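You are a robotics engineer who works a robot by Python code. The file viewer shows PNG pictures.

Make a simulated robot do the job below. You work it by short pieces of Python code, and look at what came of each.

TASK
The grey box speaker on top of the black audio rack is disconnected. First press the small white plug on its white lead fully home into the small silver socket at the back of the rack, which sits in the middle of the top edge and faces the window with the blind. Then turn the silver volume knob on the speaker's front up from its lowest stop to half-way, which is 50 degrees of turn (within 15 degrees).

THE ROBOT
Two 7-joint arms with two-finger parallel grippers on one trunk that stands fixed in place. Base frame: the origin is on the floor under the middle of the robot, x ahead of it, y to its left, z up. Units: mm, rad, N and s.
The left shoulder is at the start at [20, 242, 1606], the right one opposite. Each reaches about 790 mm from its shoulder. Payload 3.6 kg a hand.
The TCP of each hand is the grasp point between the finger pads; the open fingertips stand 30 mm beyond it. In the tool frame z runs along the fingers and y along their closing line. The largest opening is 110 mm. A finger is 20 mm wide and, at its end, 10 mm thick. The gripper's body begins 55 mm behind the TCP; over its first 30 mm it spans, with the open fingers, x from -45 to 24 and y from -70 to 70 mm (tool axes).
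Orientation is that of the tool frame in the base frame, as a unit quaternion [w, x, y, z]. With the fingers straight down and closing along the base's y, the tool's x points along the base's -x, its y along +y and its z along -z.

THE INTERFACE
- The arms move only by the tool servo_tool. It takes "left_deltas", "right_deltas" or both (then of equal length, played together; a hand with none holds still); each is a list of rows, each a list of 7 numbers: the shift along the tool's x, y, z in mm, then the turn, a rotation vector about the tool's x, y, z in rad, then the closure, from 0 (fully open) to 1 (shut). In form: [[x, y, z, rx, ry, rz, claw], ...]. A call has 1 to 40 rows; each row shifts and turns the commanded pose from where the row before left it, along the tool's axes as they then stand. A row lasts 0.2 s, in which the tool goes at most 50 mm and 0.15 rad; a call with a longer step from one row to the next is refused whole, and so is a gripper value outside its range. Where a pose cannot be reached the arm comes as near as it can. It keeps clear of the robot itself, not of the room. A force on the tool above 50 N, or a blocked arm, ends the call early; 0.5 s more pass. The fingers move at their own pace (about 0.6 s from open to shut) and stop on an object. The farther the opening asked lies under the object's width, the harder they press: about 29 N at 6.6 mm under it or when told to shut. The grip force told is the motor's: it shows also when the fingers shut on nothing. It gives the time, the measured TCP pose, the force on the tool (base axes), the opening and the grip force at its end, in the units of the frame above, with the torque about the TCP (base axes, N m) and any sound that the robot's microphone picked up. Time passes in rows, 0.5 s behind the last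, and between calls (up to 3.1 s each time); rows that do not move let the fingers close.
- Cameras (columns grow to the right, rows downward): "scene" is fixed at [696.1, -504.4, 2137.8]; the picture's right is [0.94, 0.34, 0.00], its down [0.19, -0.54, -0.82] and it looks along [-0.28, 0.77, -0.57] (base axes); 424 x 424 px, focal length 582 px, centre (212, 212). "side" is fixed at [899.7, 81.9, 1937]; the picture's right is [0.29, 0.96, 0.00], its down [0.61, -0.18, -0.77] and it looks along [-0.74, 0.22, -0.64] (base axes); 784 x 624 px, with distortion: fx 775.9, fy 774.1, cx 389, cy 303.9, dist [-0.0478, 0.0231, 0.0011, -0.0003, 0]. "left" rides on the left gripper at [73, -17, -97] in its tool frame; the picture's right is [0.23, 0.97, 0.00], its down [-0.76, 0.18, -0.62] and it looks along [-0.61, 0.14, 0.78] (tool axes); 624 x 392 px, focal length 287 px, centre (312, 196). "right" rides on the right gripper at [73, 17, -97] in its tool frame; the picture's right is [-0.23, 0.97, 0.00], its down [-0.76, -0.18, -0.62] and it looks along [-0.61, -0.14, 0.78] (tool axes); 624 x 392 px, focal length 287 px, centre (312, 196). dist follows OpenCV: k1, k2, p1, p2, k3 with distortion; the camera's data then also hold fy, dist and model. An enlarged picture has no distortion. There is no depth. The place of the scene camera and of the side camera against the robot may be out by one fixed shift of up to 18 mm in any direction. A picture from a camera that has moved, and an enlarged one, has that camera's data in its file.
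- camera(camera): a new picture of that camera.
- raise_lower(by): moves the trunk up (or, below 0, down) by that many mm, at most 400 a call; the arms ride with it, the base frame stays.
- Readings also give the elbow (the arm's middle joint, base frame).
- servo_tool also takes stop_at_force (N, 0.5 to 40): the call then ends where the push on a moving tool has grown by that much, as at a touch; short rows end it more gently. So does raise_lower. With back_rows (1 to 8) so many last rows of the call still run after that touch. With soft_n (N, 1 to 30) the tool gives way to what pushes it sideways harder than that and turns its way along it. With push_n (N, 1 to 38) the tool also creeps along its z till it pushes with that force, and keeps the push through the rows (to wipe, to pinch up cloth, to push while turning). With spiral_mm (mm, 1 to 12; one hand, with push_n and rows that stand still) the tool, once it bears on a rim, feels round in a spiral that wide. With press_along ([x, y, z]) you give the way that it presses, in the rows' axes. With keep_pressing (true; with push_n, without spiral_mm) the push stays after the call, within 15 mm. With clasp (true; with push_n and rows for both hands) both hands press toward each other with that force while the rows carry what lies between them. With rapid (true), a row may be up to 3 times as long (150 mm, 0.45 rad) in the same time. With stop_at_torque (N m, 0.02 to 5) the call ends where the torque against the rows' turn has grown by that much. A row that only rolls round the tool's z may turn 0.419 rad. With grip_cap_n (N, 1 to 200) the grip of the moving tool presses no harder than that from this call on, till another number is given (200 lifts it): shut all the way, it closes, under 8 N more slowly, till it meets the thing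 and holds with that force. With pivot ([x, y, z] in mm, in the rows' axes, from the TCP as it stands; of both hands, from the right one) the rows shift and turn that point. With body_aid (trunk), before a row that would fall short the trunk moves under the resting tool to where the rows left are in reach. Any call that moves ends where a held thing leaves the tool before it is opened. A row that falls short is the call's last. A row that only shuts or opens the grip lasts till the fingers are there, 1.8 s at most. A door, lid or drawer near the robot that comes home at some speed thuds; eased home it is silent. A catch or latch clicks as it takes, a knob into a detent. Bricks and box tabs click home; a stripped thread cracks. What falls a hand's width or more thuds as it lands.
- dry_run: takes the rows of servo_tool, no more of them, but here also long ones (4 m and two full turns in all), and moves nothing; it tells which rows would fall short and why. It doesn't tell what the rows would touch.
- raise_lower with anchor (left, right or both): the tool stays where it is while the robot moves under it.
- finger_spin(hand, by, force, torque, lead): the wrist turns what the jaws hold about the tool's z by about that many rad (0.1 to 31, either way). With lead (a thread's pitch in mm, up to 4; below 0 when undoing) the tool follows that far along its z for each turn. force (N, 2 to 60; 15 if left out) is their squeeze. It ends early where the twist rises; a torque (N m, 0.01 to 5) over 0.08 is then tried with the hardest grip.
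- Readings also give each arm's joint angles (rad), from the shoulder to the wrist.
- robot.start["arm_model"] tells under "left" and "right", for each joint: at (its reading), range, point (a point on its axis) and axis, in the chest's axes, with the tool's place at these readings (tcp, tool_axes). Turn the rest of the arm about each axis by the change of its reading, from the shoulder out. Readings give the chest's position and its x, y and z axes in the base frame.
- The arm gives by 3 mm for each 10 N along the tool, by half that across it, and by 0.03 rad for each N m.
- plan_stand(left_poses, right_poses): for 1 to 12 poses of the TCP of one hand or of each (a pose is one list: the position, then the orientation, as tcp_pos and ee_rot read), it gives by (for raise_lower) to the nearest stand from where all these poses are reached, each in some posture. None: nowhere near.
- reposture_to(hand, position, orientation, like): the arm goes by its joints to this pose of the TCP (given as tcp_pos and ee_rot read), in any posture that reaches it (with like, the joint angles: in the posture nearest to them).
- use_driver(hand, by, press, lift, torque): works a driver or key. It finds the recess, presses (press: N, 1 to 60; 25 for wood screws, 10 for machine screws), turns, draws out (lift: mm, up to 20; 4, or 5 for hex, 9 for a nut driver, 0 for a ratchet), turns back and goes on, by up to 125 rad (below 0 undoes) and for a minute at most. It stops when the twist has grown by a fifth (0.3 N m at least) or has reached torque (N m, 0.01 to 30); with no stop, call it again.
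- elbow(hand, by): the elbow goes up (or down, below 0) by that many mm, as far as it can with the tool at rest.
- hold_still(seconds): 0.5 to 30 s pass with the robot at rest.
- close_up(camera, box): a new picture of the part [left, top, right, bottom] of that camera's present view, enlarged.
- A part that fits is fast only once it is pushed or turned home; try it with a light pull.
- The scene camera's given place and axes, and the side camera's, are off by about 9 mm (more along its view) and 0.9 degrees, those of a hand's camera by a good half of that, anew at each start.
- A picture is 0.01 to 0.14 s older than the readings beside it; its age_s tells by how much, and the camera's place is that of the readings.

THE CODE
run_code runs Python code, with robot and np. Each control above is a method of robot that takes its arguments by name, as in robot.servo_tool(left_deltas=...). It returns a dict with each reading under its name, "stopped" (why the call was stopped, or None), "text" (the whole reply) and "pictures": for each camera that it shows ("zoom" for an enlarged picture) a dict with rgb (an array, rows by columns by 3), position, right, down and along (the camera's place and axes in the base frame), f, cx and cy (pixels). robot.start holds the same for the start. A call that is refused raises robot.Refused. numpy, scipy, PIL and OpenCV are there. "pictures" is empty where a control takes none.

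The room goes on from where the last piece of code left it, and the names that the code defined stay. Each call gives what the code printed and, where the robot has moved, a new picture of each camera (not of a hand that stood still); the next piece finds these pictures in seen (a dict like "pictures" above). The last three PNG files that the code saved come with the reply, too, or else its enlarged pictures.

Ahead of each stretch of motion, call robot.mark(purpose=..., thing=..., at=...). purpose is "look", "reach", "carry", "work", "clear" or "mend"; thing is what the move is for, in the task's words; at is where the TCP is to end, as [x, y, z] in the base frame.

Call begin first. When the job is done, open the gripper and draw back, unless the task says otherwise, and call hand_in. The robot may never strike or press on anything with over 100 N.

Request:
begin()

```text
The code runs in /workdir/runs/start0.
clock: 0.0
left_tcp_pos: [313.1, 476.2, 1622.0]
left_ee_rot: [0.001, 0.0, 1.0, 0.0]
left_force: [-0.1, 0.0, 0.4]
left_ft_torque: [0.01, -0.03, -0.04]
left_width: 110.2
left_finger_force: 0.0
left_joint angles: [1.888, -0.208, 1.237, 1.763, 0.255, 2.409, 0.553]
left_elbow: [312.6, 203.3, 1711.9]
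right_tcp_pos: [348.1, 4.5, 1548.0]
right_ee_rot: [-0.001, 0.0, 1.0, 0.0]
right_force: [-0.1, -0.5, 0.8]
right_ft_torque: [-0.01, 0.01, 0.0]
right_width: 109.9
right_finger_force: 0.1
right_joint angles: [1.922, 0.222, -1.529, 1.744, -1.869, 1.99, -2.257]
right_elbow: [310.0, -281.9, 1712.5]
trunk travel left (down, up): [-719.0, 44.0]
chest position: [0.9, 0.5, 1605.1]
chest axes: [[1.0, -0.0002, -0.001], [0.0002, 1.0, -0.0001], [0.001, 0.0001, 1.0]]
at 0 s; pictures: scene, right, left, side
```

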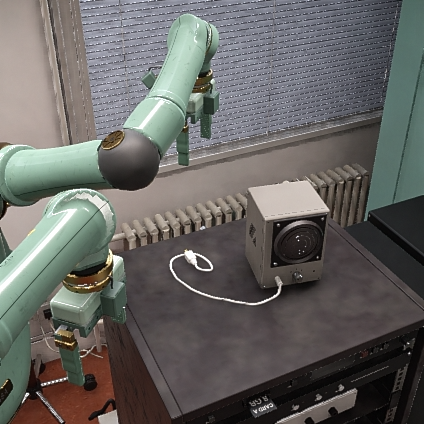

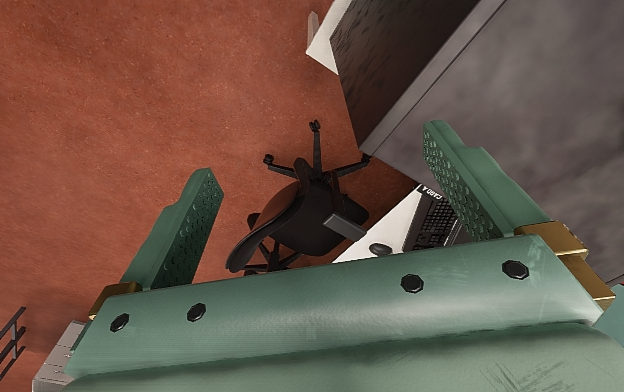

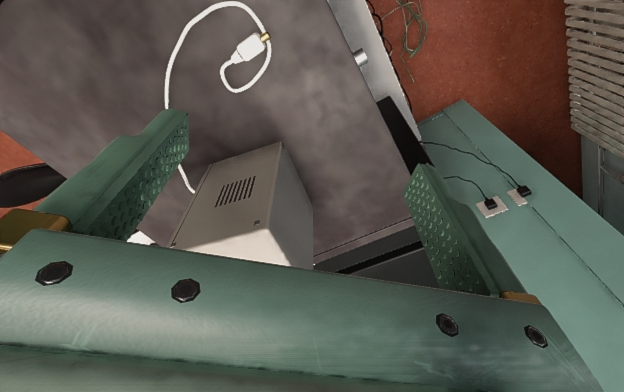

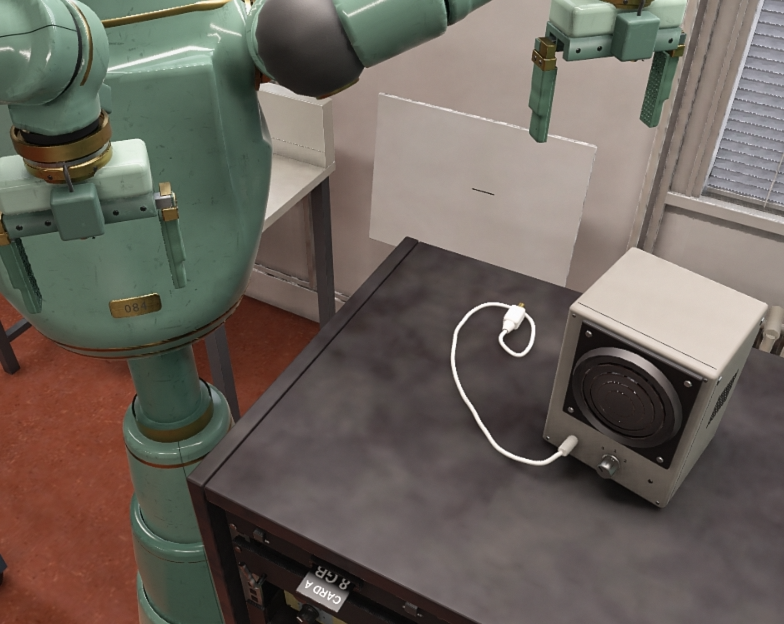

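```python
from PIL import Image
import json
S=robot.start
print(S.keys())
for k,p in S['pictures'].items():
    print(k,{a:(np.round(b,4).tolist() if a!='rgb' and not isinstance(b,str) else (b.shape if a=='rgb' else b)) for a,b in p.items()})
print(S['arm_model'])
def save(p,name,scale=1):
    im=Image.fromarray(np.asarray(p['rgb']).astype('uint8'))
    if scale!=1: im=im.resize((int(im.width*scale),int(im.height*scale)),Image.LANCZOS)
    im.save(name)
Z={}
def zoom(cam,box,name):
    r=robot.close_up(camera=cam,box=box)
    p=r['pictures']['zoom']; Z[name]=p; save(p,name+'.png'); 
    print(name,p['rgb'].shape,{a:np.round(b,3).tolist() for a,b in p.items() if a in('f','cx','cy')})
    return p
zoom('left',[200,0,310,110],'l_plug')
zoom('left',[310,10,410,110],'l_sock')
zoom('side',[460,270,570,380],'s_plug')
```

```text
dict_keys(['stopped', 'text', 'clock', 'left_tcp_pos', 'left_ee_rot', 'left_force', 'left_ft_torque', 'left_width', 'left_finger_force', 'left_joint angles', 'left_elbow', 'right_tcp_pos', 'right_ee_rot', 'right_force', 'right_ft_torque', 'right_width', 'right_finger_force', 'right_joint angles', 'right_elbow', 'trunk travel left (down, up)', 'chest position', 'chest axes', 'pictures', 'arm_model'])
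scene {'position': [696.1, -504.4, 2137.8], 'right': [0.9403, 0.3404, 0.0], 'down': [0.1943, -0.5369, -0.821], 'along': [-0.2794, 0.7719, -0.571], 'f': 582.5, 'cx': 212.0, 'cy': 212.0, 'age_s': 0.065, 'rgb': (424, 424, 3)}
right {'position': [276.3, 22.0, 1647.4], 'right': [0.2276, 0.9737, -0.0003], 'down': [0.7631, -0.1781, 0.6212], 'along': [0.6049, -0.1415, -0.7837], 'f': 287.3, 'cx': 312.0, 'cy': 196.0, 'age_s': 0.097, 'rgb': (392, 624, 3)}
left {'position': [239.3, 459.4, 1717.2], 'right': [-0.2269, 0.974, -0.0007], 'down': [0.7611, 0.1778, 0.6237], 'along': [0.6076, 0.141, -0.7816], 'f': 287.3, 'cx': 312.0, 'cy': 196.0, 'age_s': 0.085, 'rgb': (392, 624, 3)}
side {'position': [899.7, 81.9, 1937.0], 'right': [0.2855, 0.9584, 0.0], 'down': [0.6109, -0.182, -0.7705], 'along': [-0.7384, 0.22, -0.6374], 'f': 775.9, 'cx': 389.0, 'cy': 303.9, 'fy': 774.1, 'dist': [-0.0478, 0.0231, 0.0011, -0.0003, 0.0], 'model': 'radial', 'age_s': 0.086, 'rgb': (624, 784, 3)}
{'left': {'at': [1.88845, -0.20735, 1.23674, 1.76278, 0.25517, 2.40821, 0.55327], 'range': [[-1.15192, 2.96706], [-0.40143, 2.56563], [-2.56563, 2.56563], [0.03491, 2.51327], [-2.86234, 2.86234], [-2.86234, 2.86234], [-3.00197, 3.00197]], 'point': [[19.4, 173.5, 0.3], [19.4, 241.5, 0.3], [106.4, 222.3, 28.9], [311.8, 204.2, 106.6], [329.9, 290.7, 145.7], [311.0, 476.2, 205.9], [311.1, 476.2, 150.9]], 'axis': [[0.0, -1.0, -0.0001], [-0.3127, -0.0001, 0.9499], [-0.9295, 0.206, -0.306], [-0.3595, -0.3209, 0.8762], [0.0965, -0.9468, -0.3071], [-0.4559, -0.7368, 0.4994], [-0.0012, -0.0004, 1.0]], 'slides': [False, False, False, False, False, False, False], 'tcp': [311.2, 476.2, 15.9], 'tool_axes': [[-1.0, 0.0003, -0.0012], [0.0003, 1.0, 0.0004], [0.0012, 0.0004, -1.0]]}, 'right': {'at': [1.92091, 0.22096, -1.52873, 1.74411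, -1.86837, 1.98898, -2.25689], 'range': [[-1.15192, 2.96706], [-0.40143, 2.56563], [-2.56563, 2.56563], [0.03491, 2.51327], [-2.86234, 2.86234], [-2.86234, 2.86234], [-3.00197, 3.00197]], 'point': [[19.4, -173.8, 0.2], [19.4, -241.9, 0.2], [105.1, -262.4, 31.6], [310.8, -281.8, 108.1], [340.9, -191.3, 123.4], [346.9, 4.2, 134.2], [346.8, 4.2, 79.2]], 'axis': [[0.0, -1.0, -0.0001], [0.3434, 0.0001, -0.9392], [0.9163, -0.2192, 0.335], [-0.3518, -0.0412, 0.9352], [0.0303, 0.998, 0.0553], [-0.6701, 0.5492, -0.4994], [-0.0004, 0.0009, -1.0]], 'slides': [False, False, False, False, False, False, False], 'tcp': [346.8, 4.4, -55.8], 'tool_axes': [[-1.0, 0.0003, 0.0004], [0.0003, 1.0, 0.0009], [-0.0004, 0.0009, -1.0]]}}
l_plug (392, 624, 3) {'f': 1024.0, 'cx': 515.1, 'cy': 698.5}
l_sock (392, 624, 3) {'f': 1126.4, 'cx': 123.8, 'cy': 729.1}
s_plug (630, 784, 3) {'f': 4418.6, 'cx': -327.3, 'cy': 194.4}
at 0 s; pictures: l_plug.png, l_sock.png, s_plug.png
```

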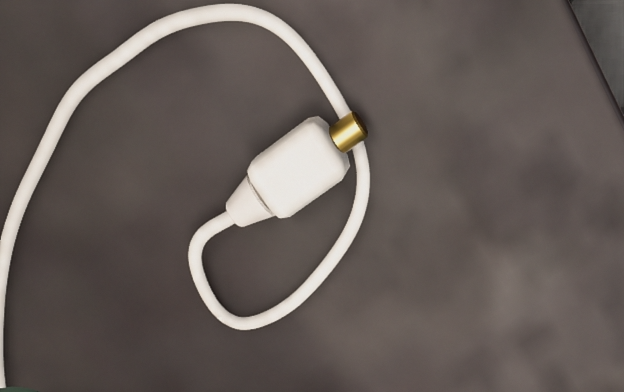

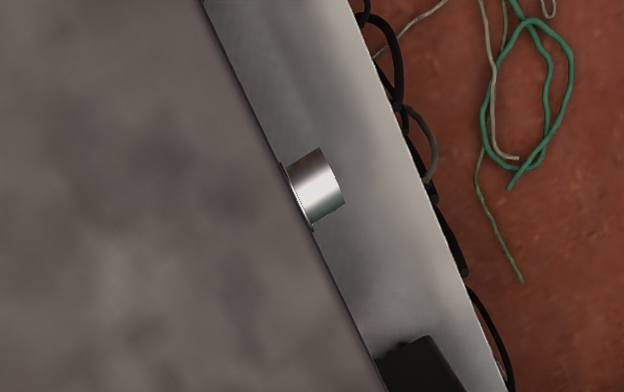

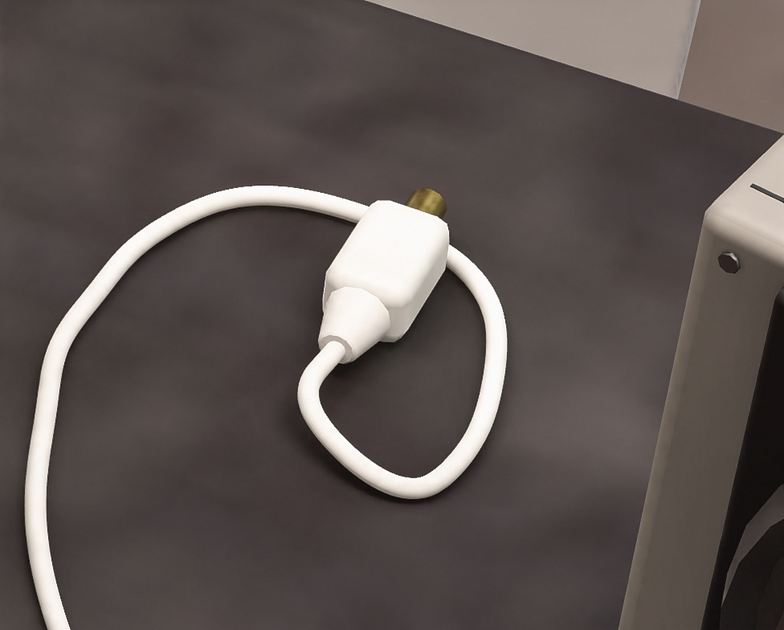

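```python
zoom('scene',[160,215,240,295],'c_plug')
zoom('scene',[260,240,330,310],'c_knob')
zoom('side',[550,410,670,510],'s_knob')
```

```text
c_plug (424, 424, 3) {'f': 3087.1, 'cx': 275.6, 'cy': -15.9}
c_knob (424, 424, 3) {'f': 3528.1, 'cx': -290.7, 'cy': -169.6}
s_knob (630, 784, 3) {'f': 4808.0, 'cx': -986.7, 'cy': -660.5}
at 0 s; pictures: c_plug.png, c_knob.png, s_knob.png
```

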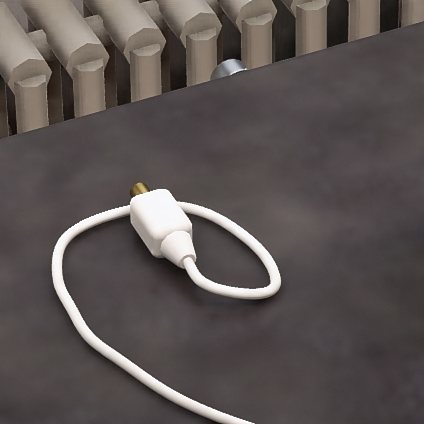

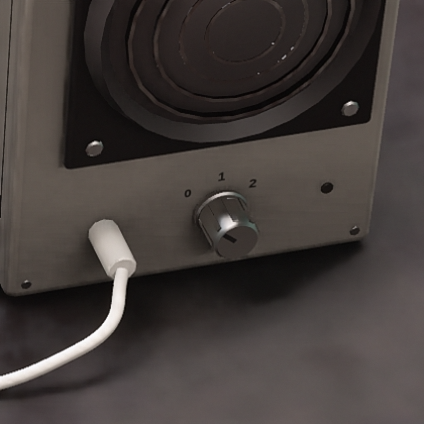

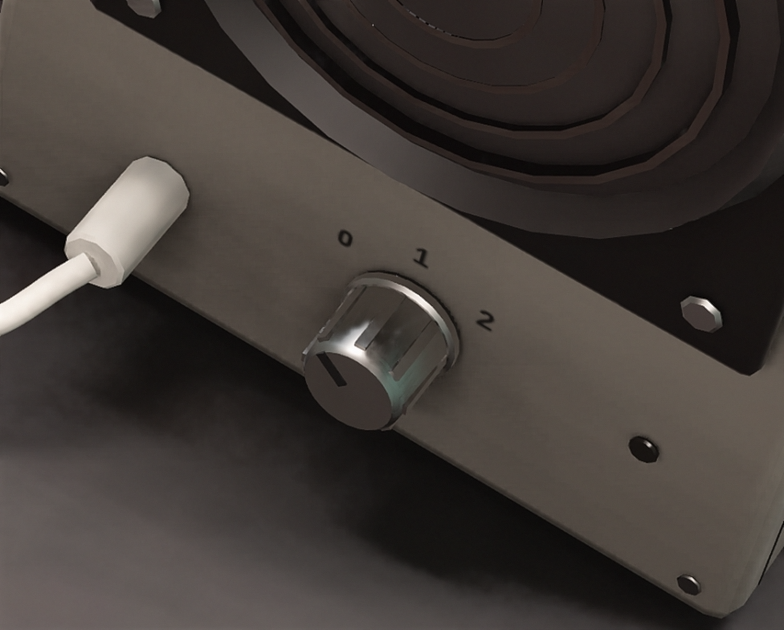

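```python
P=S['pictures']
save(P['scene'],'a.png',3);save(P['left'],'b.png',2);save(P['side'],'c.png',1.6)
```

```text
at 0 s; pictures: a.png, b.png, c.png
```

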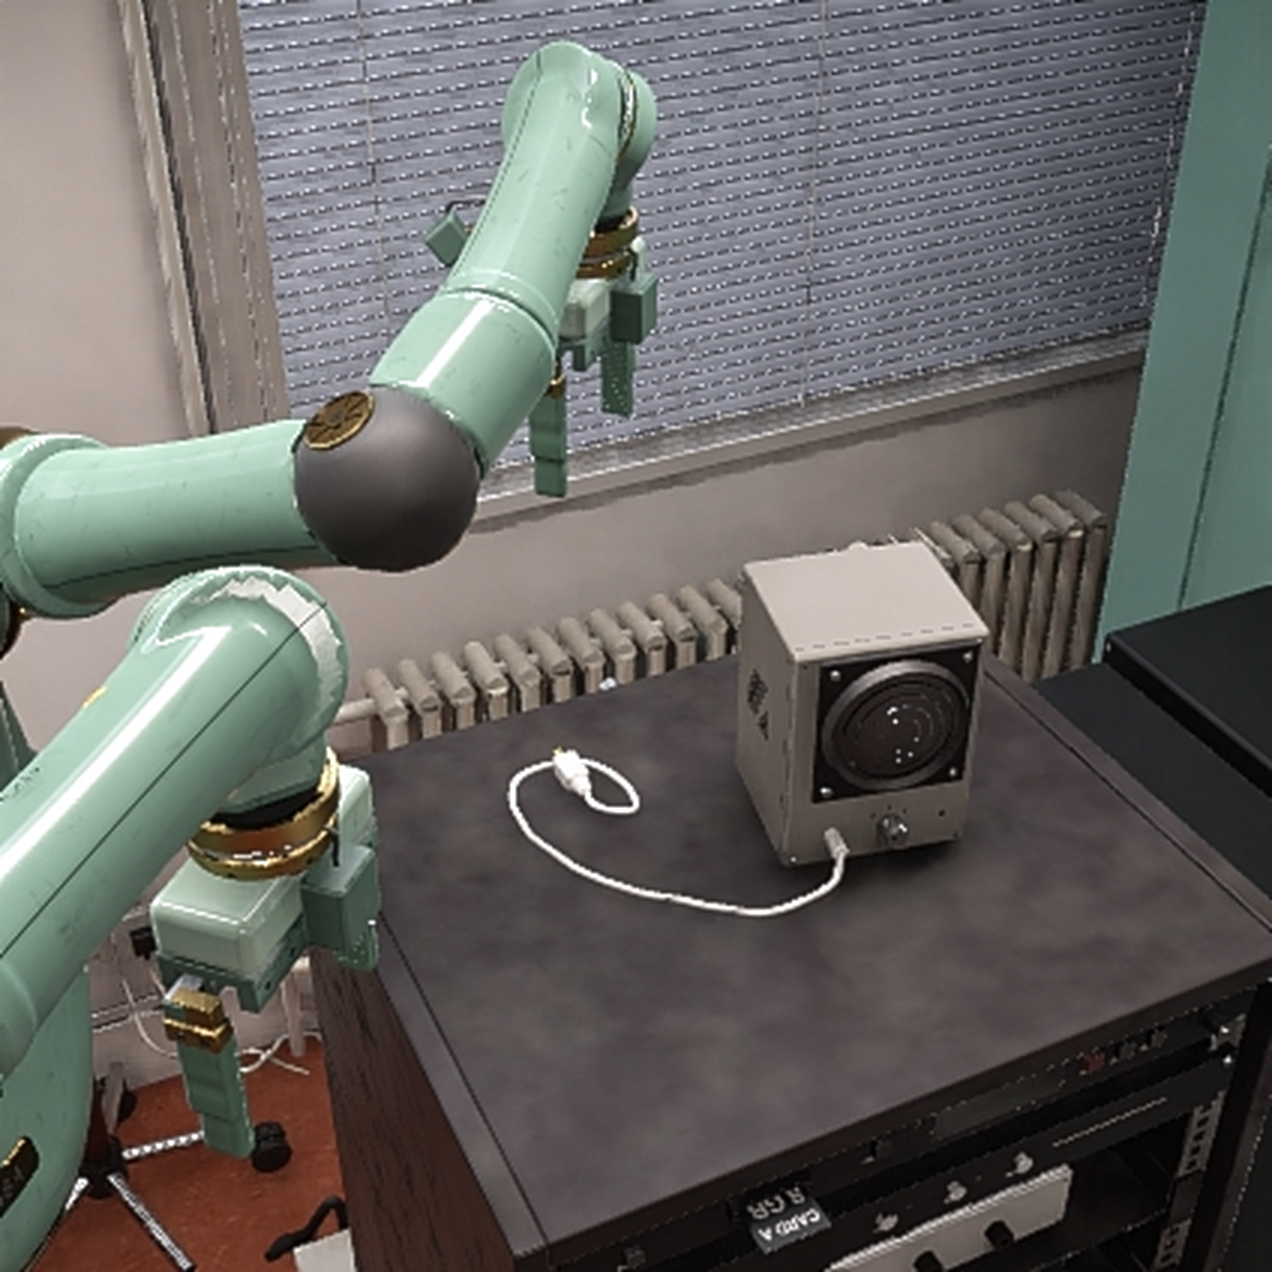

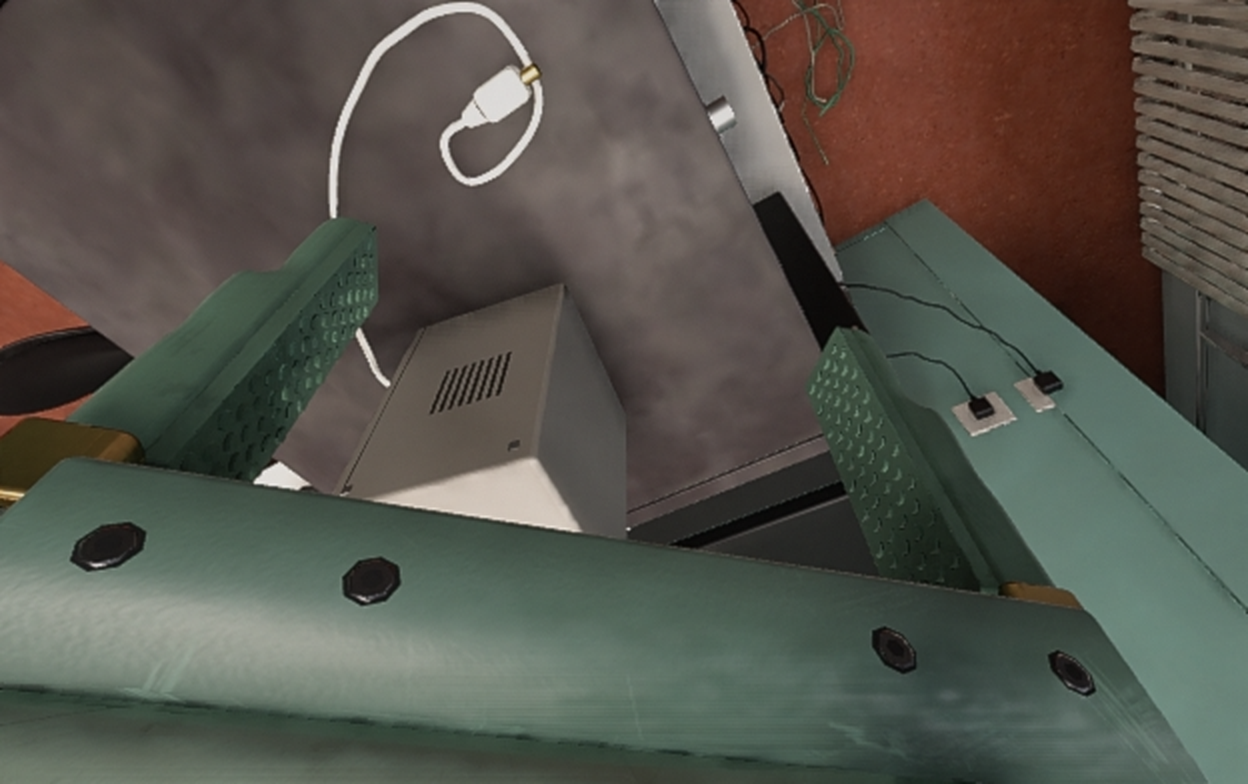

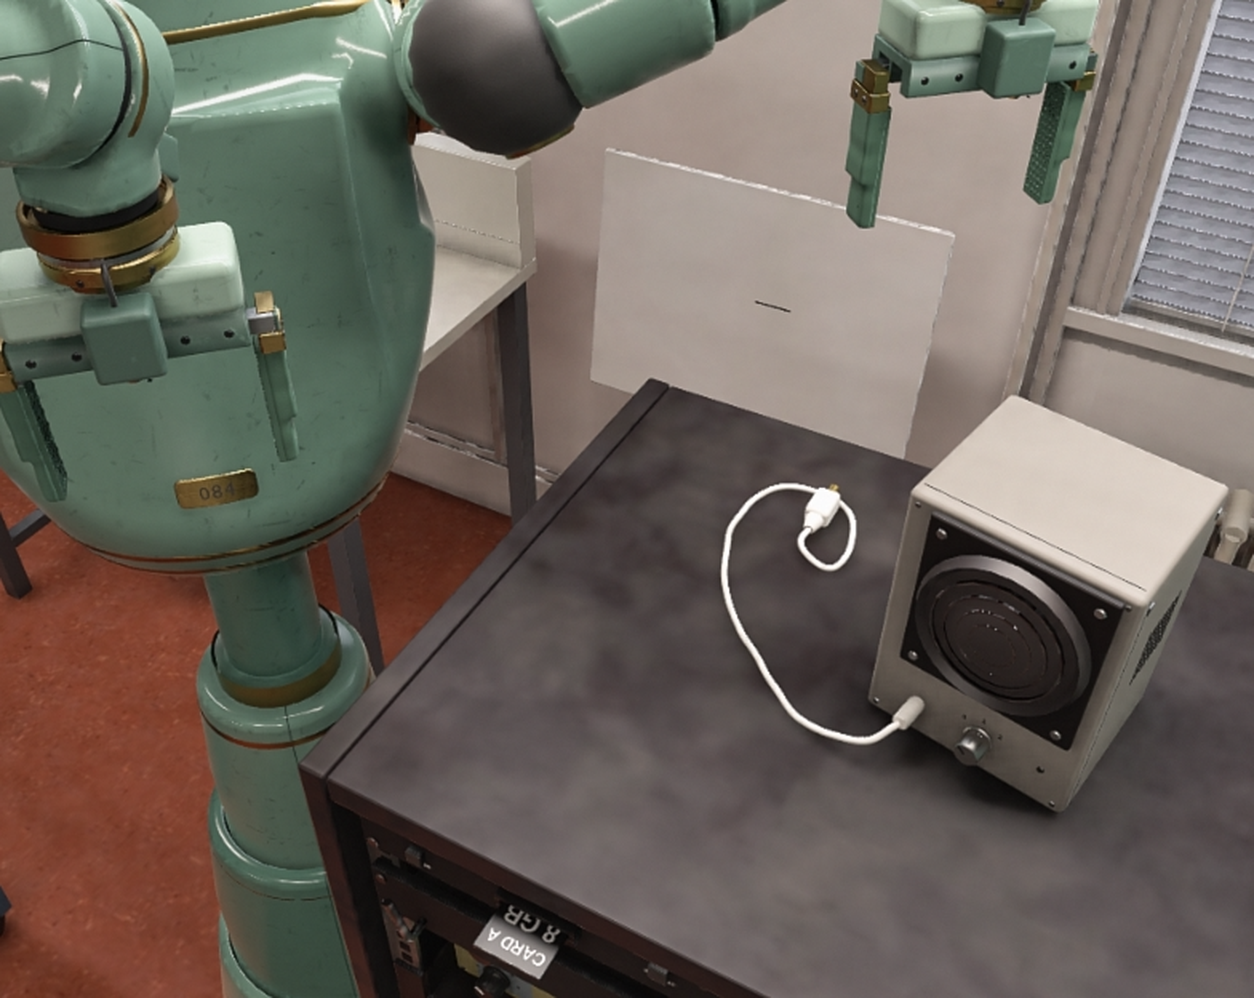

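```python
import cv2
from scipy.spatial.transform import Rotation as Rot
np.set_printoptions(precision=3,suppress=True,linewidth=160)
A=np.array
def ray(p,u,v):
    if p.get('dist') is not None:
        K=A([[p['f'],0,p['cx']],[0,p.get('fy',p['f']),p['cy']],[0,0,1]])
        x,y=cv2.undistortPoints(A([[[u,v]]],float),K,A(p['dist'],float))[0,0]
    else:
        x=(u-p['cx'])/p['f'];y=(v-p['cy'])/p['f']
    d=A(p['right'])*x+A(p['down'])*y+A(p['along'])
    return A(p['position'],float),d/np.linalg.norm(d)
def proj(p,X):
    d=A(X,float)-A(p['position']);x=d@A(p['right']);y=d@A(p['down']);z=d@A(p['along'])
    x=x/z;y=y/z
    if p.get('dist') is not None:
        k1,k2,p1,p2,k3=p['dist'];r2=x*x+y*y;k=1+k1*r2+k2*r2*r2+k3*r2**3
        x,y=x*k+2*p1*x*y+p2*(r2+2*x*x),y*k+p1*(r2+2*y*y)+2*p2*x*y
    return A([p['cx']+p['f']*x,p['cy']+p.get('fy',p['f'])*y]).T
def tri(obs):
    M=np.zeros((3,3));b=np.zeros(3);rs=[ray(*o) for o in obs]
    for o,d in rs:
        Q=np.eye(3)-np.outer(d,d);M+=Q;b+=Q@o
    X=np.linalg.solve(M,b)
    return X,[round(float(np.linalg.norm(np.cross(X-o,d))),1) for o,d in rs]
def onz(p,u,v,z):
    o,d=ray(p,u,v);return o+d*(z-o[2])/d[2]
sc,sd,lf,rt=P['scene'],P['side'],P['left'],P['right']
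obs={
'pin tip':[(Z['l_plug'],360,126),(Z['s_plug'],430,198),(Z['c_plug'],137,187)],
'plug tail':[(Z['l_plug'],232,215),(Z['s_plug'],334,349),(Z['c_plug'],188,261)],
'sock top':[(Z['l_sock'],333,176),(Z['c_plug'],229,60)],
'knob face':[(Z['c_knob'],236,242),(Z['s_knob'],348,390)],
'lead exit':[(Z['c_knob'],122,270),(Z['s_knob'],93,263)],
'led':[(Z['c_knob'],327,187),(Z['s_knob'],644,449)],
'screwBR':[(Z['c_knob'],354,230),(Z['s_knob'],689,584)],
'boltBR':[(Z['c_knob'],350,108),(Z['s_knob'],701,314)],
'rack FL':[(sc,549/3,1246/3),(sd,326/1.6,777/1.6)],
'spk top BL':[(sc,745/3,563/3),(sd,1014/1.6,396/1.6),(lf,534/2,456/2)],
'spk top FL':[(sc,795/3,657/3),(sd,915/1.6,492/1.6)],
'spk top FR':[(sc,987/3,632/3),(sd,1140/1.6,604/1.6)],
'spk top BR':[(sc,922/3,543/3),(sd,1227/1.6,487/1.6)],
'Lfing-':[(sc,551/3,494/3),(sd,862/1.6,224/1.6)],
'Lfing+':[(sc,618/3,413/3),(sd,1037/1.6,200/1.6)],
}
for k,o in obs.items(): print(k,*tri(o))
```

```text
pin tip [ 301.127  418.729 1360.099] [9.7, 16.8, 17.2]
plug tail [ 336.787  382.346 1359.203] [8.8, 16.9, 17.0]
sock top [ 302.761  540.47  1322.697] [7.0, 7.0]
knob face [ 553.261  376.329 1381.837] [15.5, 15.5]
lead exit [ 521.293  352.856 1380.086] [15.8, 15.8]
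led [ 576.318  408.522 1385.822] [15.3, 15.3]
screwBR [ 585.797  415.278 1364.425] [15.5, 15.5]
boltBR [ 581.445  404.68  1423.32 ] [14.7, 14.7]
rack FL [ 441.566   35.487 1345.344] [18.5, 18.5]
spk top BL [ 426.525  454.037 1525.479] [15.6, 11.3, 9.7]
spk top FL [ 484.983  356.411 1524.032] [12.7, 12.7]
spk top FR [ 591.504  415.642 1528.878] [12.4, 12.4]
spk top BR [ 531.921  507.098 1529.044] [13.0, 13.0]
Lfing- [ 308.454  401.638 1580.03 ] [12.4, 12.4]
Lfing+ [ 312.579  516.579 1582.44 ] [12.0, 12.0]
at 0 s; pictures: none, as the robot has not moved
```

```python
zoom('side',[510,20,700,160],'s_lf')
zoom('side',[0,190,200,330],'s_rf')
zoom('scene',[160,95,240,175],'c_lf')
```

```text
s_lf (630, 784, 3) {'f': 3137.4, 'cx': -491.0, 'cy': 1191.0}
s_rf (630, 784, 3) {'f': 2981.7, 'cx': 1511.9, 'cy': 486.9}
c_lf (424, 424, 3) {'f': 3087.1, 'cx': 275.6, 'cy': 620.1}
at 0 s; pictures: s_lf.png, s_rf.png, c_lf.png
```

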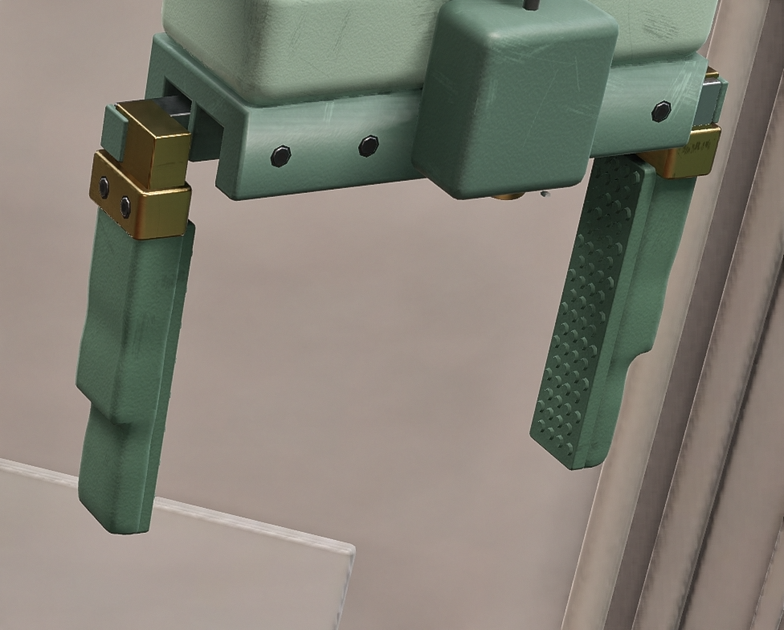

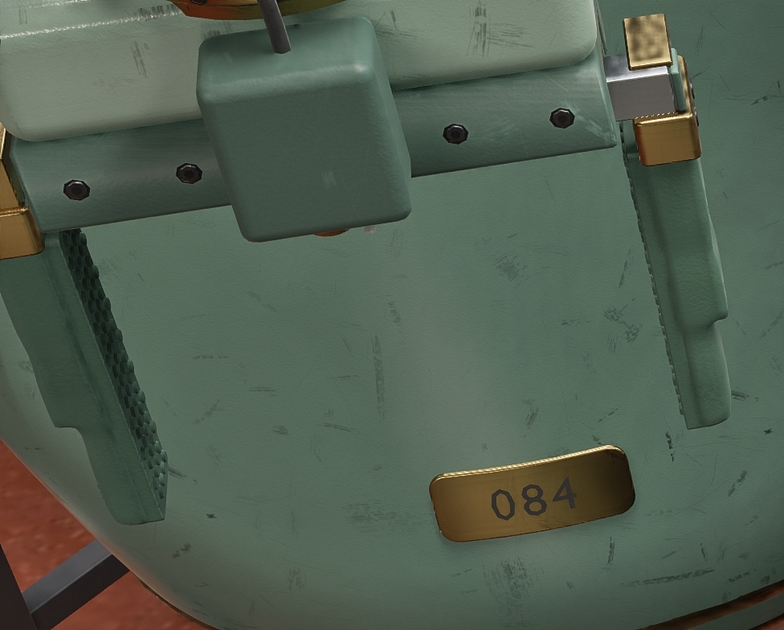

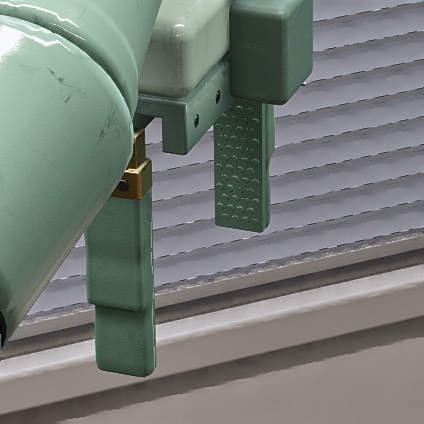

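```python
zoom('scene',[40,290,140,390],'c_rf')
zoom('left',[110,90,230,170],'l_f1')
zoom('left',[370,150,490,230],'l_f2')
```

```text
c_rf (424, 424, 3) {'f': 2469.7, 'cx': 729.3, 'cy': -330.7}
l_f1 (392, 624, 3) {'f': 1408.0, 'cx': 1007.8, 'cy': 519.4}
l_f2 (392, 624, 3) {'f': 1408.0, 'cx': -266.2, 'cy': 225.4}
at 0 s; pictures: c_rf.png, l_f1.png, l_f2.png
```

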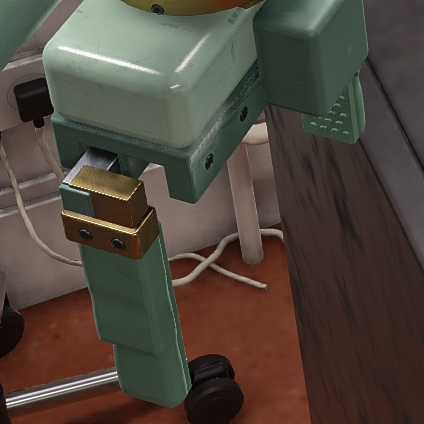

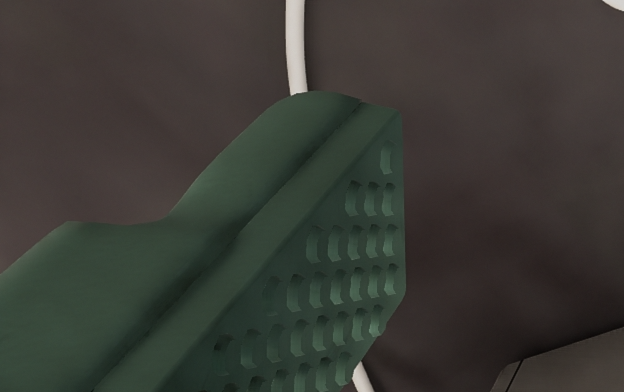

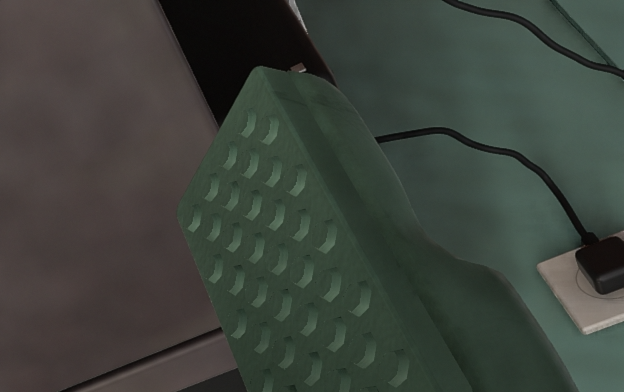

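```python
zoom('scene',[230,175,345,295],'c_spk')
zoom('left',[150,130,340,270],'l_spk')
zoom('side',[520,240,784,520],'s_spk')
```

```text
c_spk (424, 424, 3) {'f': 2058.0, 'cx': -54.8, 'cy': 130.7}
l_spk (392, 624, 3) {'f': 804.6, 'cx': 499.6, 'cy': 184.8}
s_spk (630, 784, 3) {'f': 1718.8, 'cx': -121.1, 'cy': 144.0}
at 0 s; pictures: c_spk.png, l_spk.png, s_spk.png
```

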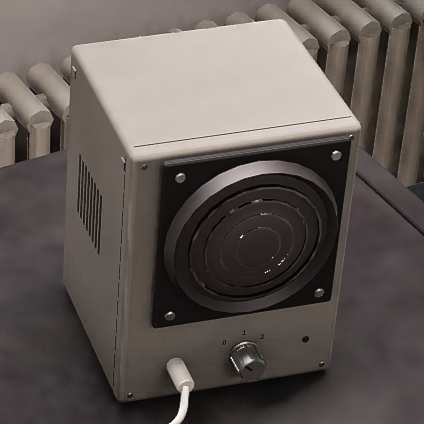

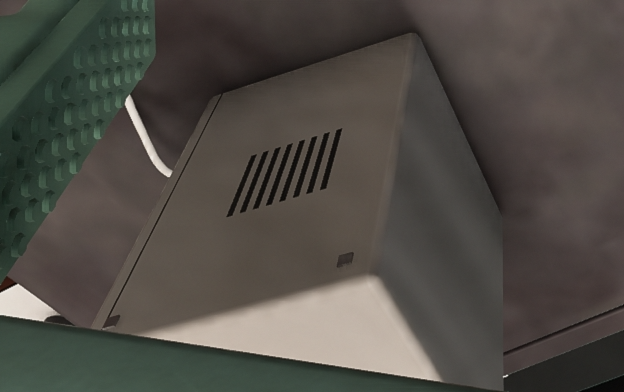

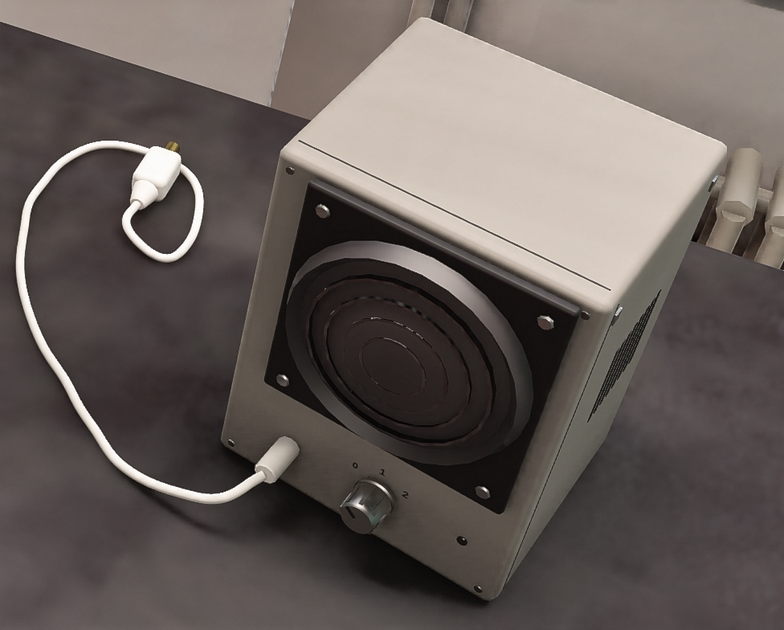

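```python
zoom('right',[160,150,280,230],'r_f1')
zoom('right',[340,100,500,200],'r_f2')
zoom('side',[170,440,370,620],'s_corner')
```

```text
r_f1 (392, 624, 3) {'f': 1408.0, 'cx': 762.8, 'cy': 225.4}
r_f2 (392, 624, 3) {'f': 1120.7, 'cx': -109.2, 'cy': 375.4}
s_corner (630, 784, 3) {'f': 2668.9, 'cx': 804.7, 'cy': -469.8}
at 0 s; pictures: r_f1.png, r_f2.png, s_corner.png
```

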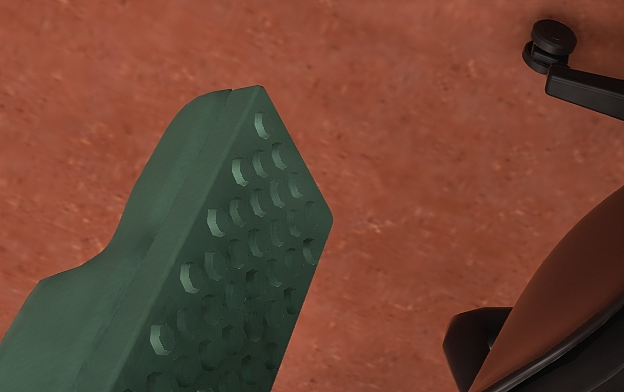

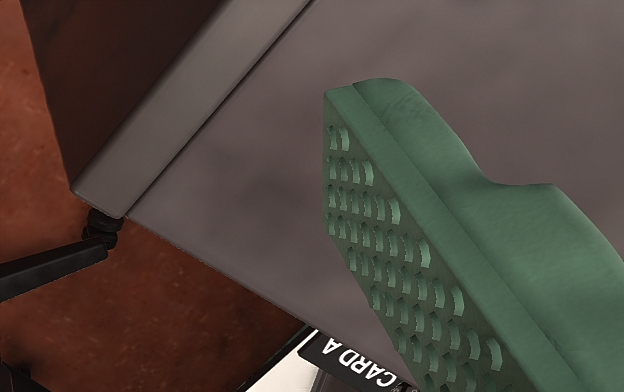

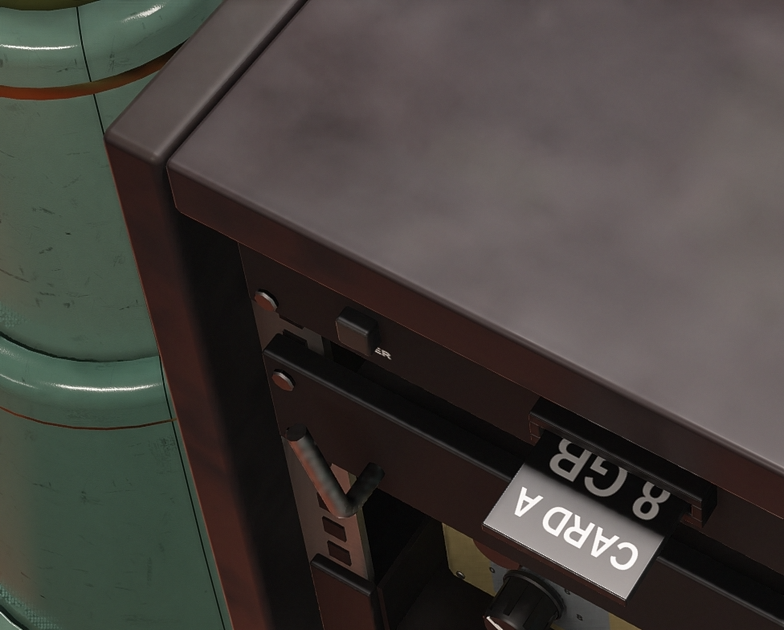

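```python
zoom('scene',[160,340,290,424],'c_corner')
zoom('side',[370,215,500,315],'s_corner2')
zoom('scene',[300,200,424,340],'c_corner2')
```

```text
c_corner (424, 424, 3) {'f': 1899.7, 'cx': 169.6, 'cy': -267.4}
s_corner2 (630, 784, 3) {'f': 4669.9, 'cx': 114.3, 'cy': 550.1}
c_corner2 (424, 424, 3) {'f': 1764.0, 'cx': -218.1, 'cy': 36.3}
at 0 s; pictures: c_corner.png, s_corner2.png, c_corner2.png
```

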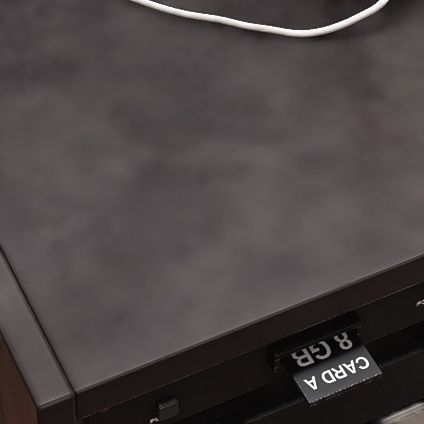

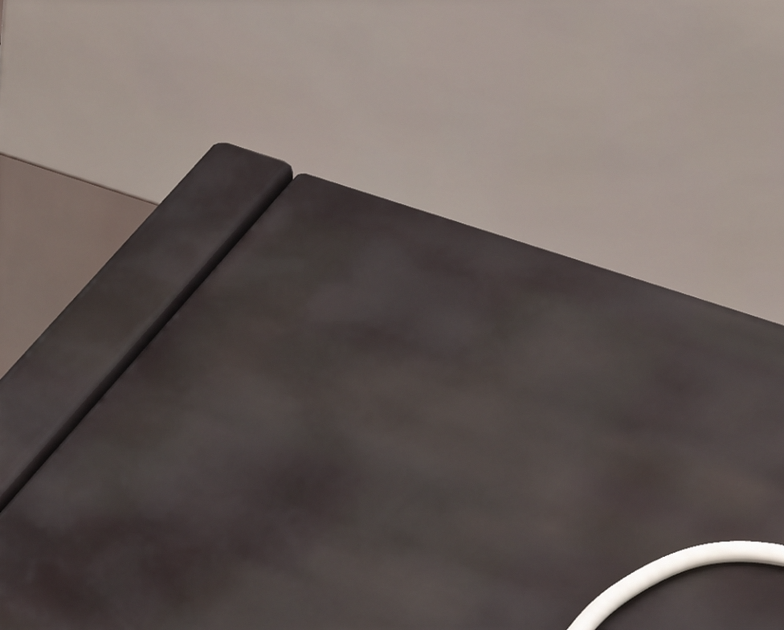

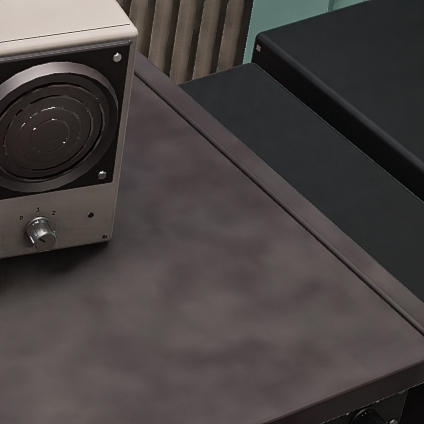

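```python
from scipy.optimize import least_squares
def q2R(q): return Rot.from_quat([q[1],q[2],q[3],q[0]]).as_matrix()
def R2q(R):
    q=Rot.from_matrix(R).as_quat(); return [q[3],q[0],q[1],q[2]]
def pose(r,h): return A(r[h+'_tcp_pos'],float),q2R(r[h+'_ee_rot'])
CAMS=['scene','side','left','right']
camof=lambda n:{'c':'scene','s':'side','l':'left','r':'right'}[n[0]]
Z['c_0'],Z['s_0'],Z['l_0'],Z['r_0']=sc,sd,lf,rt
def corr(p,d):
    R=np.column_stack([p['right'],p['down'],p['along']]); U,_,Vt=np.linalg.svd(R);R=U@Vt
    R2=R@Rot.from_rotvec(d[3:]).as_matrix()
    q=dict(p);q['position']=A(p['position'])+R@d[:3];q['right'],q['down'],q['along']=R2.T
    return q
L0=pose(S,'left');R0=pose(S,'right')
# finger obs: (pic,u,v,handpose,sx,y)
FO=[('s_lf',529,434,L0,1,55),('s_lf',572,470,L0,-1,55),('s_lf',149,532,L0,-1,-55),
('s_rf',165,519,R0,-1,-55),('s_rf',688,429,R0,-1,55),
('c_lf',216,226,L0,1,55),('c_lf',262,232,L0,-1,55),('c_rf',303,130,R0,1,55),('c_rf',355,144,R0,-1,55),
('l_f1',402,111,L0,1,-55),('l_f1',405,294,L0,-1,-55),('l_f2',259,66,L0,1,55),('l_f2',177,213,L0,-1,55),
('r_f1',262,85,R0,1,-55),('r_f1',333,219,R0,-1,-55),('r_f2',325,92,R0,1,55),('r_f2',326,229,R0,-1,55)]
SO=[('s_lf',281,156,L0,-2),('s_lf',369,145,L0,-1),('s_lf',661,111,L0,2),
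('s_rf',76,189,R0,-2),('s_rf',189,173,R0,-1),('s_rf',455,133,R0,1),('s_rf',562,118,R0,2),
('c_lf',196,120,L0,-2),('c_lf',218,96,L0,-1),('c_rf',209,161,R0,-2),('c_rf',243,114,R0,-1)]
PO={
'pin tip':[('l_plug',360,126),('s_plug',430,200),('c_plug',137,188)],
'plug tail':[('l_plug',233,214),('s_plug',335,348),('c_plug',188,261)],
'knob face':[('c_knob',236,242),('s_knob',348,390)],
'lead exit':[('c_knob',122,270),('s_knob',93,263)],
'led':[('c_knob',327,187),('s_knob',644,449)],
'n0':[('c_knob',187.5,193),('s_knob',345,238)],
'n1':[('c_knob',221.5,176.5),('s_knob',421,258)],
'n2':[('c_knob',253,183.5),('s_knob',486,320)],
'screwBR':[('c_knob',354,230),('s_knob',689,584)],
'screwBL':[('c_knob',26,285),('s_spk',231,442)],
'screwTL':[('c_spk',144,167),('s_spk',290,170)],
'boltBR':[('c_knob',350,108),('s_knob',701,314)],
'boltBL':[('c_knob',95,148),('s_spk',282,381)],
'boltTL':[('c_spk',180.5,178),('s_spk',322.5,211)],
'boltTR':[('c_spk',336,156),('s_spk',546,322.5)],
'rackFL':[('c_corner',74,391),('s_corner',166,162),('r_f2',124,215)],
'rackFLo':[('c_corner',38,405),('s_corner',107,136),('r_f2',72,189)],
'cardL':[('c_corner',309,403),('s_corner',483,524),('r_f2',298,353)],
'cardR':[('c_corner',382,373),('s_corner',626,600)],
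'ventTB':[('c_spk',79.5,154),('l_spk',324,188)],
'ventBB':[('c_spk',78,211),('l_spk',339,129)],
'ventBF':[('c_spk',99,254),('l_spk',253,155)],
'sidescrewB':[('c_spk',74,71),('l_spk',345,260)],
}
def bundle(verbose=True):
    names=list(PO)
    x0=np.concatenate([np.zeros(24),np.zeros(3),[9.5,30,-20,30,55,-65]]+[tri([(Z[n],u,v) for n,u,v in PO[k]])[0] for k in names])
    def res(x,show=False):
        D={c:x[6*i:6*i+6]*A([1,1,1,.001,.001,.001]) for i,c in enumerate(CAMS)};sh=x[24:27];fw,fz,sx,y1,y2,sz=x[27:33]
        cache={}
        def C(n):
            if n not in cache: cache[n]=corr(Z[n],D[camof(n)])
            return cache[n]
        out=[]
        def add(n,u,v,X,sig,tag):
            p=C(n);dep=(X-p['position'])@p['along'];e=(proj(p,X)-[u,v])*dep/p['f']
            out.extend(e/sig)
            if show: print(tag,n,e.round(1),end=' | ')
        for n,u,v,(t,R),s,y in FO: add(n,u,v,t+R@A([s*fw,y,fz]),0.8,'F')
        for n,u,v,(t,R),k in SO: add(n,u,v,t+R@A([sx,np.sign(k)*(y1 if abs(k)==1 else y2),sz]),0.8,'S')
        for i,k in enumerate(names):
            for n,u,v in PO[k]: add(n,u,v,x[33+3*i:36+3*i],0.6,k)
        for i,c in enumerate(CAMS):
            d=x[6*i:6*i+6]
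            if i<2:
                R=np.column_stack([P[c]['right'],P[c]['down'],P[c]['along']])
                out.extend((d[:3]-R.T@sh)/A([5,5,9]));out.extend(d[3:]/10)
            else: out.extend(d[:3]/A([3,3,5]));out.extend(d[3:]/6)
        out.extend(sh/8);out.extend([(fw-9.5)/1,(fz-30)/.5])
        return A(out)
    s=least_squares(res,x0,loss='soft_l1',f_scale=2)
    x=s.x
    if verbose: res(x,True);print()
    global DC,PT
    DC={c:x[6*i:6*i+6]*A([1,1,1,.001,.001,.001]) for i,c in enumerate(CAMS)}
    PT={k:x[33+3*i:36+3*i] for i,k in enumerate(names)}
    print('cost',s.cost,x[24:33])
    for i,c in enumerate(CAMS): print(c,x[6*i:6*i+6])
    for k in PT: print(k,PT[k].round(1))
bundle()
CZ=lambda n:corr(Z[n],DC[camof(n)])
```

```text
F s_lf [-0.1 -0. ] | F s_lf [-0.3 -0.2] | F s_lf [ 1.1 -0.9] | F s_rf [ 0.3 -0.2] | F s_rf [-1.3  0.5] | F c_lf [-0.2 -0.3] | F c_lf [0.2 0.2] | F c_rf [0.2 0.5] | F c_rf [-0.5  0.2] | F l_f1 [0.2 0.2] | F l_f1 [0.4 0.5] | F l_f2 [-0.3 -0.2] | F l_f2 [-0.2 -0.1] | F r_f1 [-0.3 -0.1] | F r_f1 [-0.1  0.3] | F r_f2 [-0.3 -0.1] | F r_f2 [-0.7 -0.6] | S s_lf [-0.2 -0.3] | S s_lf [-0.2 -0.1] | S s_lf [0.2 0. ] | S s_rf [0.2 0.2] | S s_rf [0.2 0.1] | S s_rf [0.4 0.4] | S s_rf [0.4 0.3] | S c_lf [0. 0.] | S c_lf [-0.2  0.1] | S c_rf [ 0.  -0.7] | S c_rf [ 0.2 -0.7] | pin tip l_plug [-0.1 -0.7] | pin tip s_plug [-0.1  0.1] | pin tip c_plug [ 0.9 -0.2] | plug tail l_plug [0.  0.1] | plug tail s_plug [-0.1  0.2] | plug tail c_plug [-0.2 -0.2] | knob face c_knob [-0. -0.] | knob face s_knob [-0.  0.] | lead exit c_knob [-0.  -0.1] | lead exit s_knob [-0.   0.1] | led c_knob [0. 0.] | led s_knob [ 0. -0.] | n0 c_knob [-0. -0.] | n0 s_knob [-0.  0.] | n1 c_knob [0. 0.] | n1 s_knob [ 0.  -0.1] | n2 c_knob [-0.  -0.1] | n2 s_knob [-0.   0.1]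 | screwBR c_knob [0.  0.1] | screwBR s_knob [ 0.  -0.1] | screwBL c_knob [-0.2 -0.4] | screwBL s_spk [-0.1  0.4] | screwTL c_spk [0. 0.] | screwTL s_spk [ 0. -0.] | boltBR c_knob [0.  0.1] | boltBR s_knob [ 0.  -0.1] | boltBL c_knob [0.1 0.2] | boltBL s_spk [ 0.  -0.2] | boltTL c_spk [-0. -0.] | boltTL s_spk [-0.  0.] | boltTR c_spk [0. 0.] | boltTR s_spk [ 0. -0.] | rackFL c_corner [0.1 0.2] | rackFL s_corner [-0.2 -0.2] | rackFL r_f2 [ 0.3 -0.1] | rackFLo c_corner [0.3 0.6] | rackFLo s_corner [-0.1 -0.6] | rackFLo r_f2 [ 0.2 -0.1] | cardL c_corner [-0.3  0.1] | cardL s_corner [0.1 0.1] | cardL r_f2 [0.1 0.2] | cardR c_corner [-0.2 -0.3] | cardR s_corner [-0.1  0.3] | ventTB c_spk [ 0. -0.] | ventTB l_spk [-0. -0.] | ventBB c_spk [-0.1  0.1] | ventBB l_spk [0.1 0.1] | ventBF c_spk [-0.1  0.1] | ventBF l_spk [0.  0.1] | sidescrewB c_spk [-0.1  0.1] | sidescrewB l_spk [0.  0.1] | 
cost 22.767823924427727 [  2.769   8.833   0.699   9.71   29.946 -22.736  25.313  46.077 -63.006]
scene [ 4.206 -9.019 21.736 17.833  1.317  5.281]
side [  9.047   3.21  -11.439  -5.638   3.092  -7.582]
left [ 2.556  1.057  4.921  6.689  1.861 -5.12 ]
right [-4.279 -4.905 -3.372 -0.471 13.688  0.629]
pin tip [ 305.3  429.8 1372.9]
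plug tail [ 339.5  394.9 1370.9]
knob face [ 556.3  395.3 1389.4]
lead exit [ 524.8  371.1 1388.3]
led [ 579.   428.6 1392.4]
n0 [ 537.9  402.8 1398.8]
n1 [ 547.4  408.8 1403.6]
n2 [ 556.8  414.9 1398.6]
screwBR [ 588.6  435.3 1371.4]
screwBL [ 493.1  373.5 1371.1]
screwTL [ 493.2  373.9 1525.9]
boltBR [ 583.7  425.1 1429.1]
boltBL [ 511.7  378.3 1428.9]
boltTL [ 511.7  378.7 1520.2]
boltTR [ 583.6  425.8 1519.8]
rackFL [ 449.6   52.6 1359.5]
rackFLo [ 437.    38.6 1360.3]
cardL [ 550.4  115.1 1316.8]
cardR [ 580.8  144.6 1317.9]
ventTB [ 440.   441.7 1478.2]
ventBB [ 440.5  441.2 1438.9]
ventBF [ 462.8  407.1 1438.1]
sidescrewB [ 431.1  455.4 1523.1]
at 0 s; pictures: none, as the robot has not moved
```

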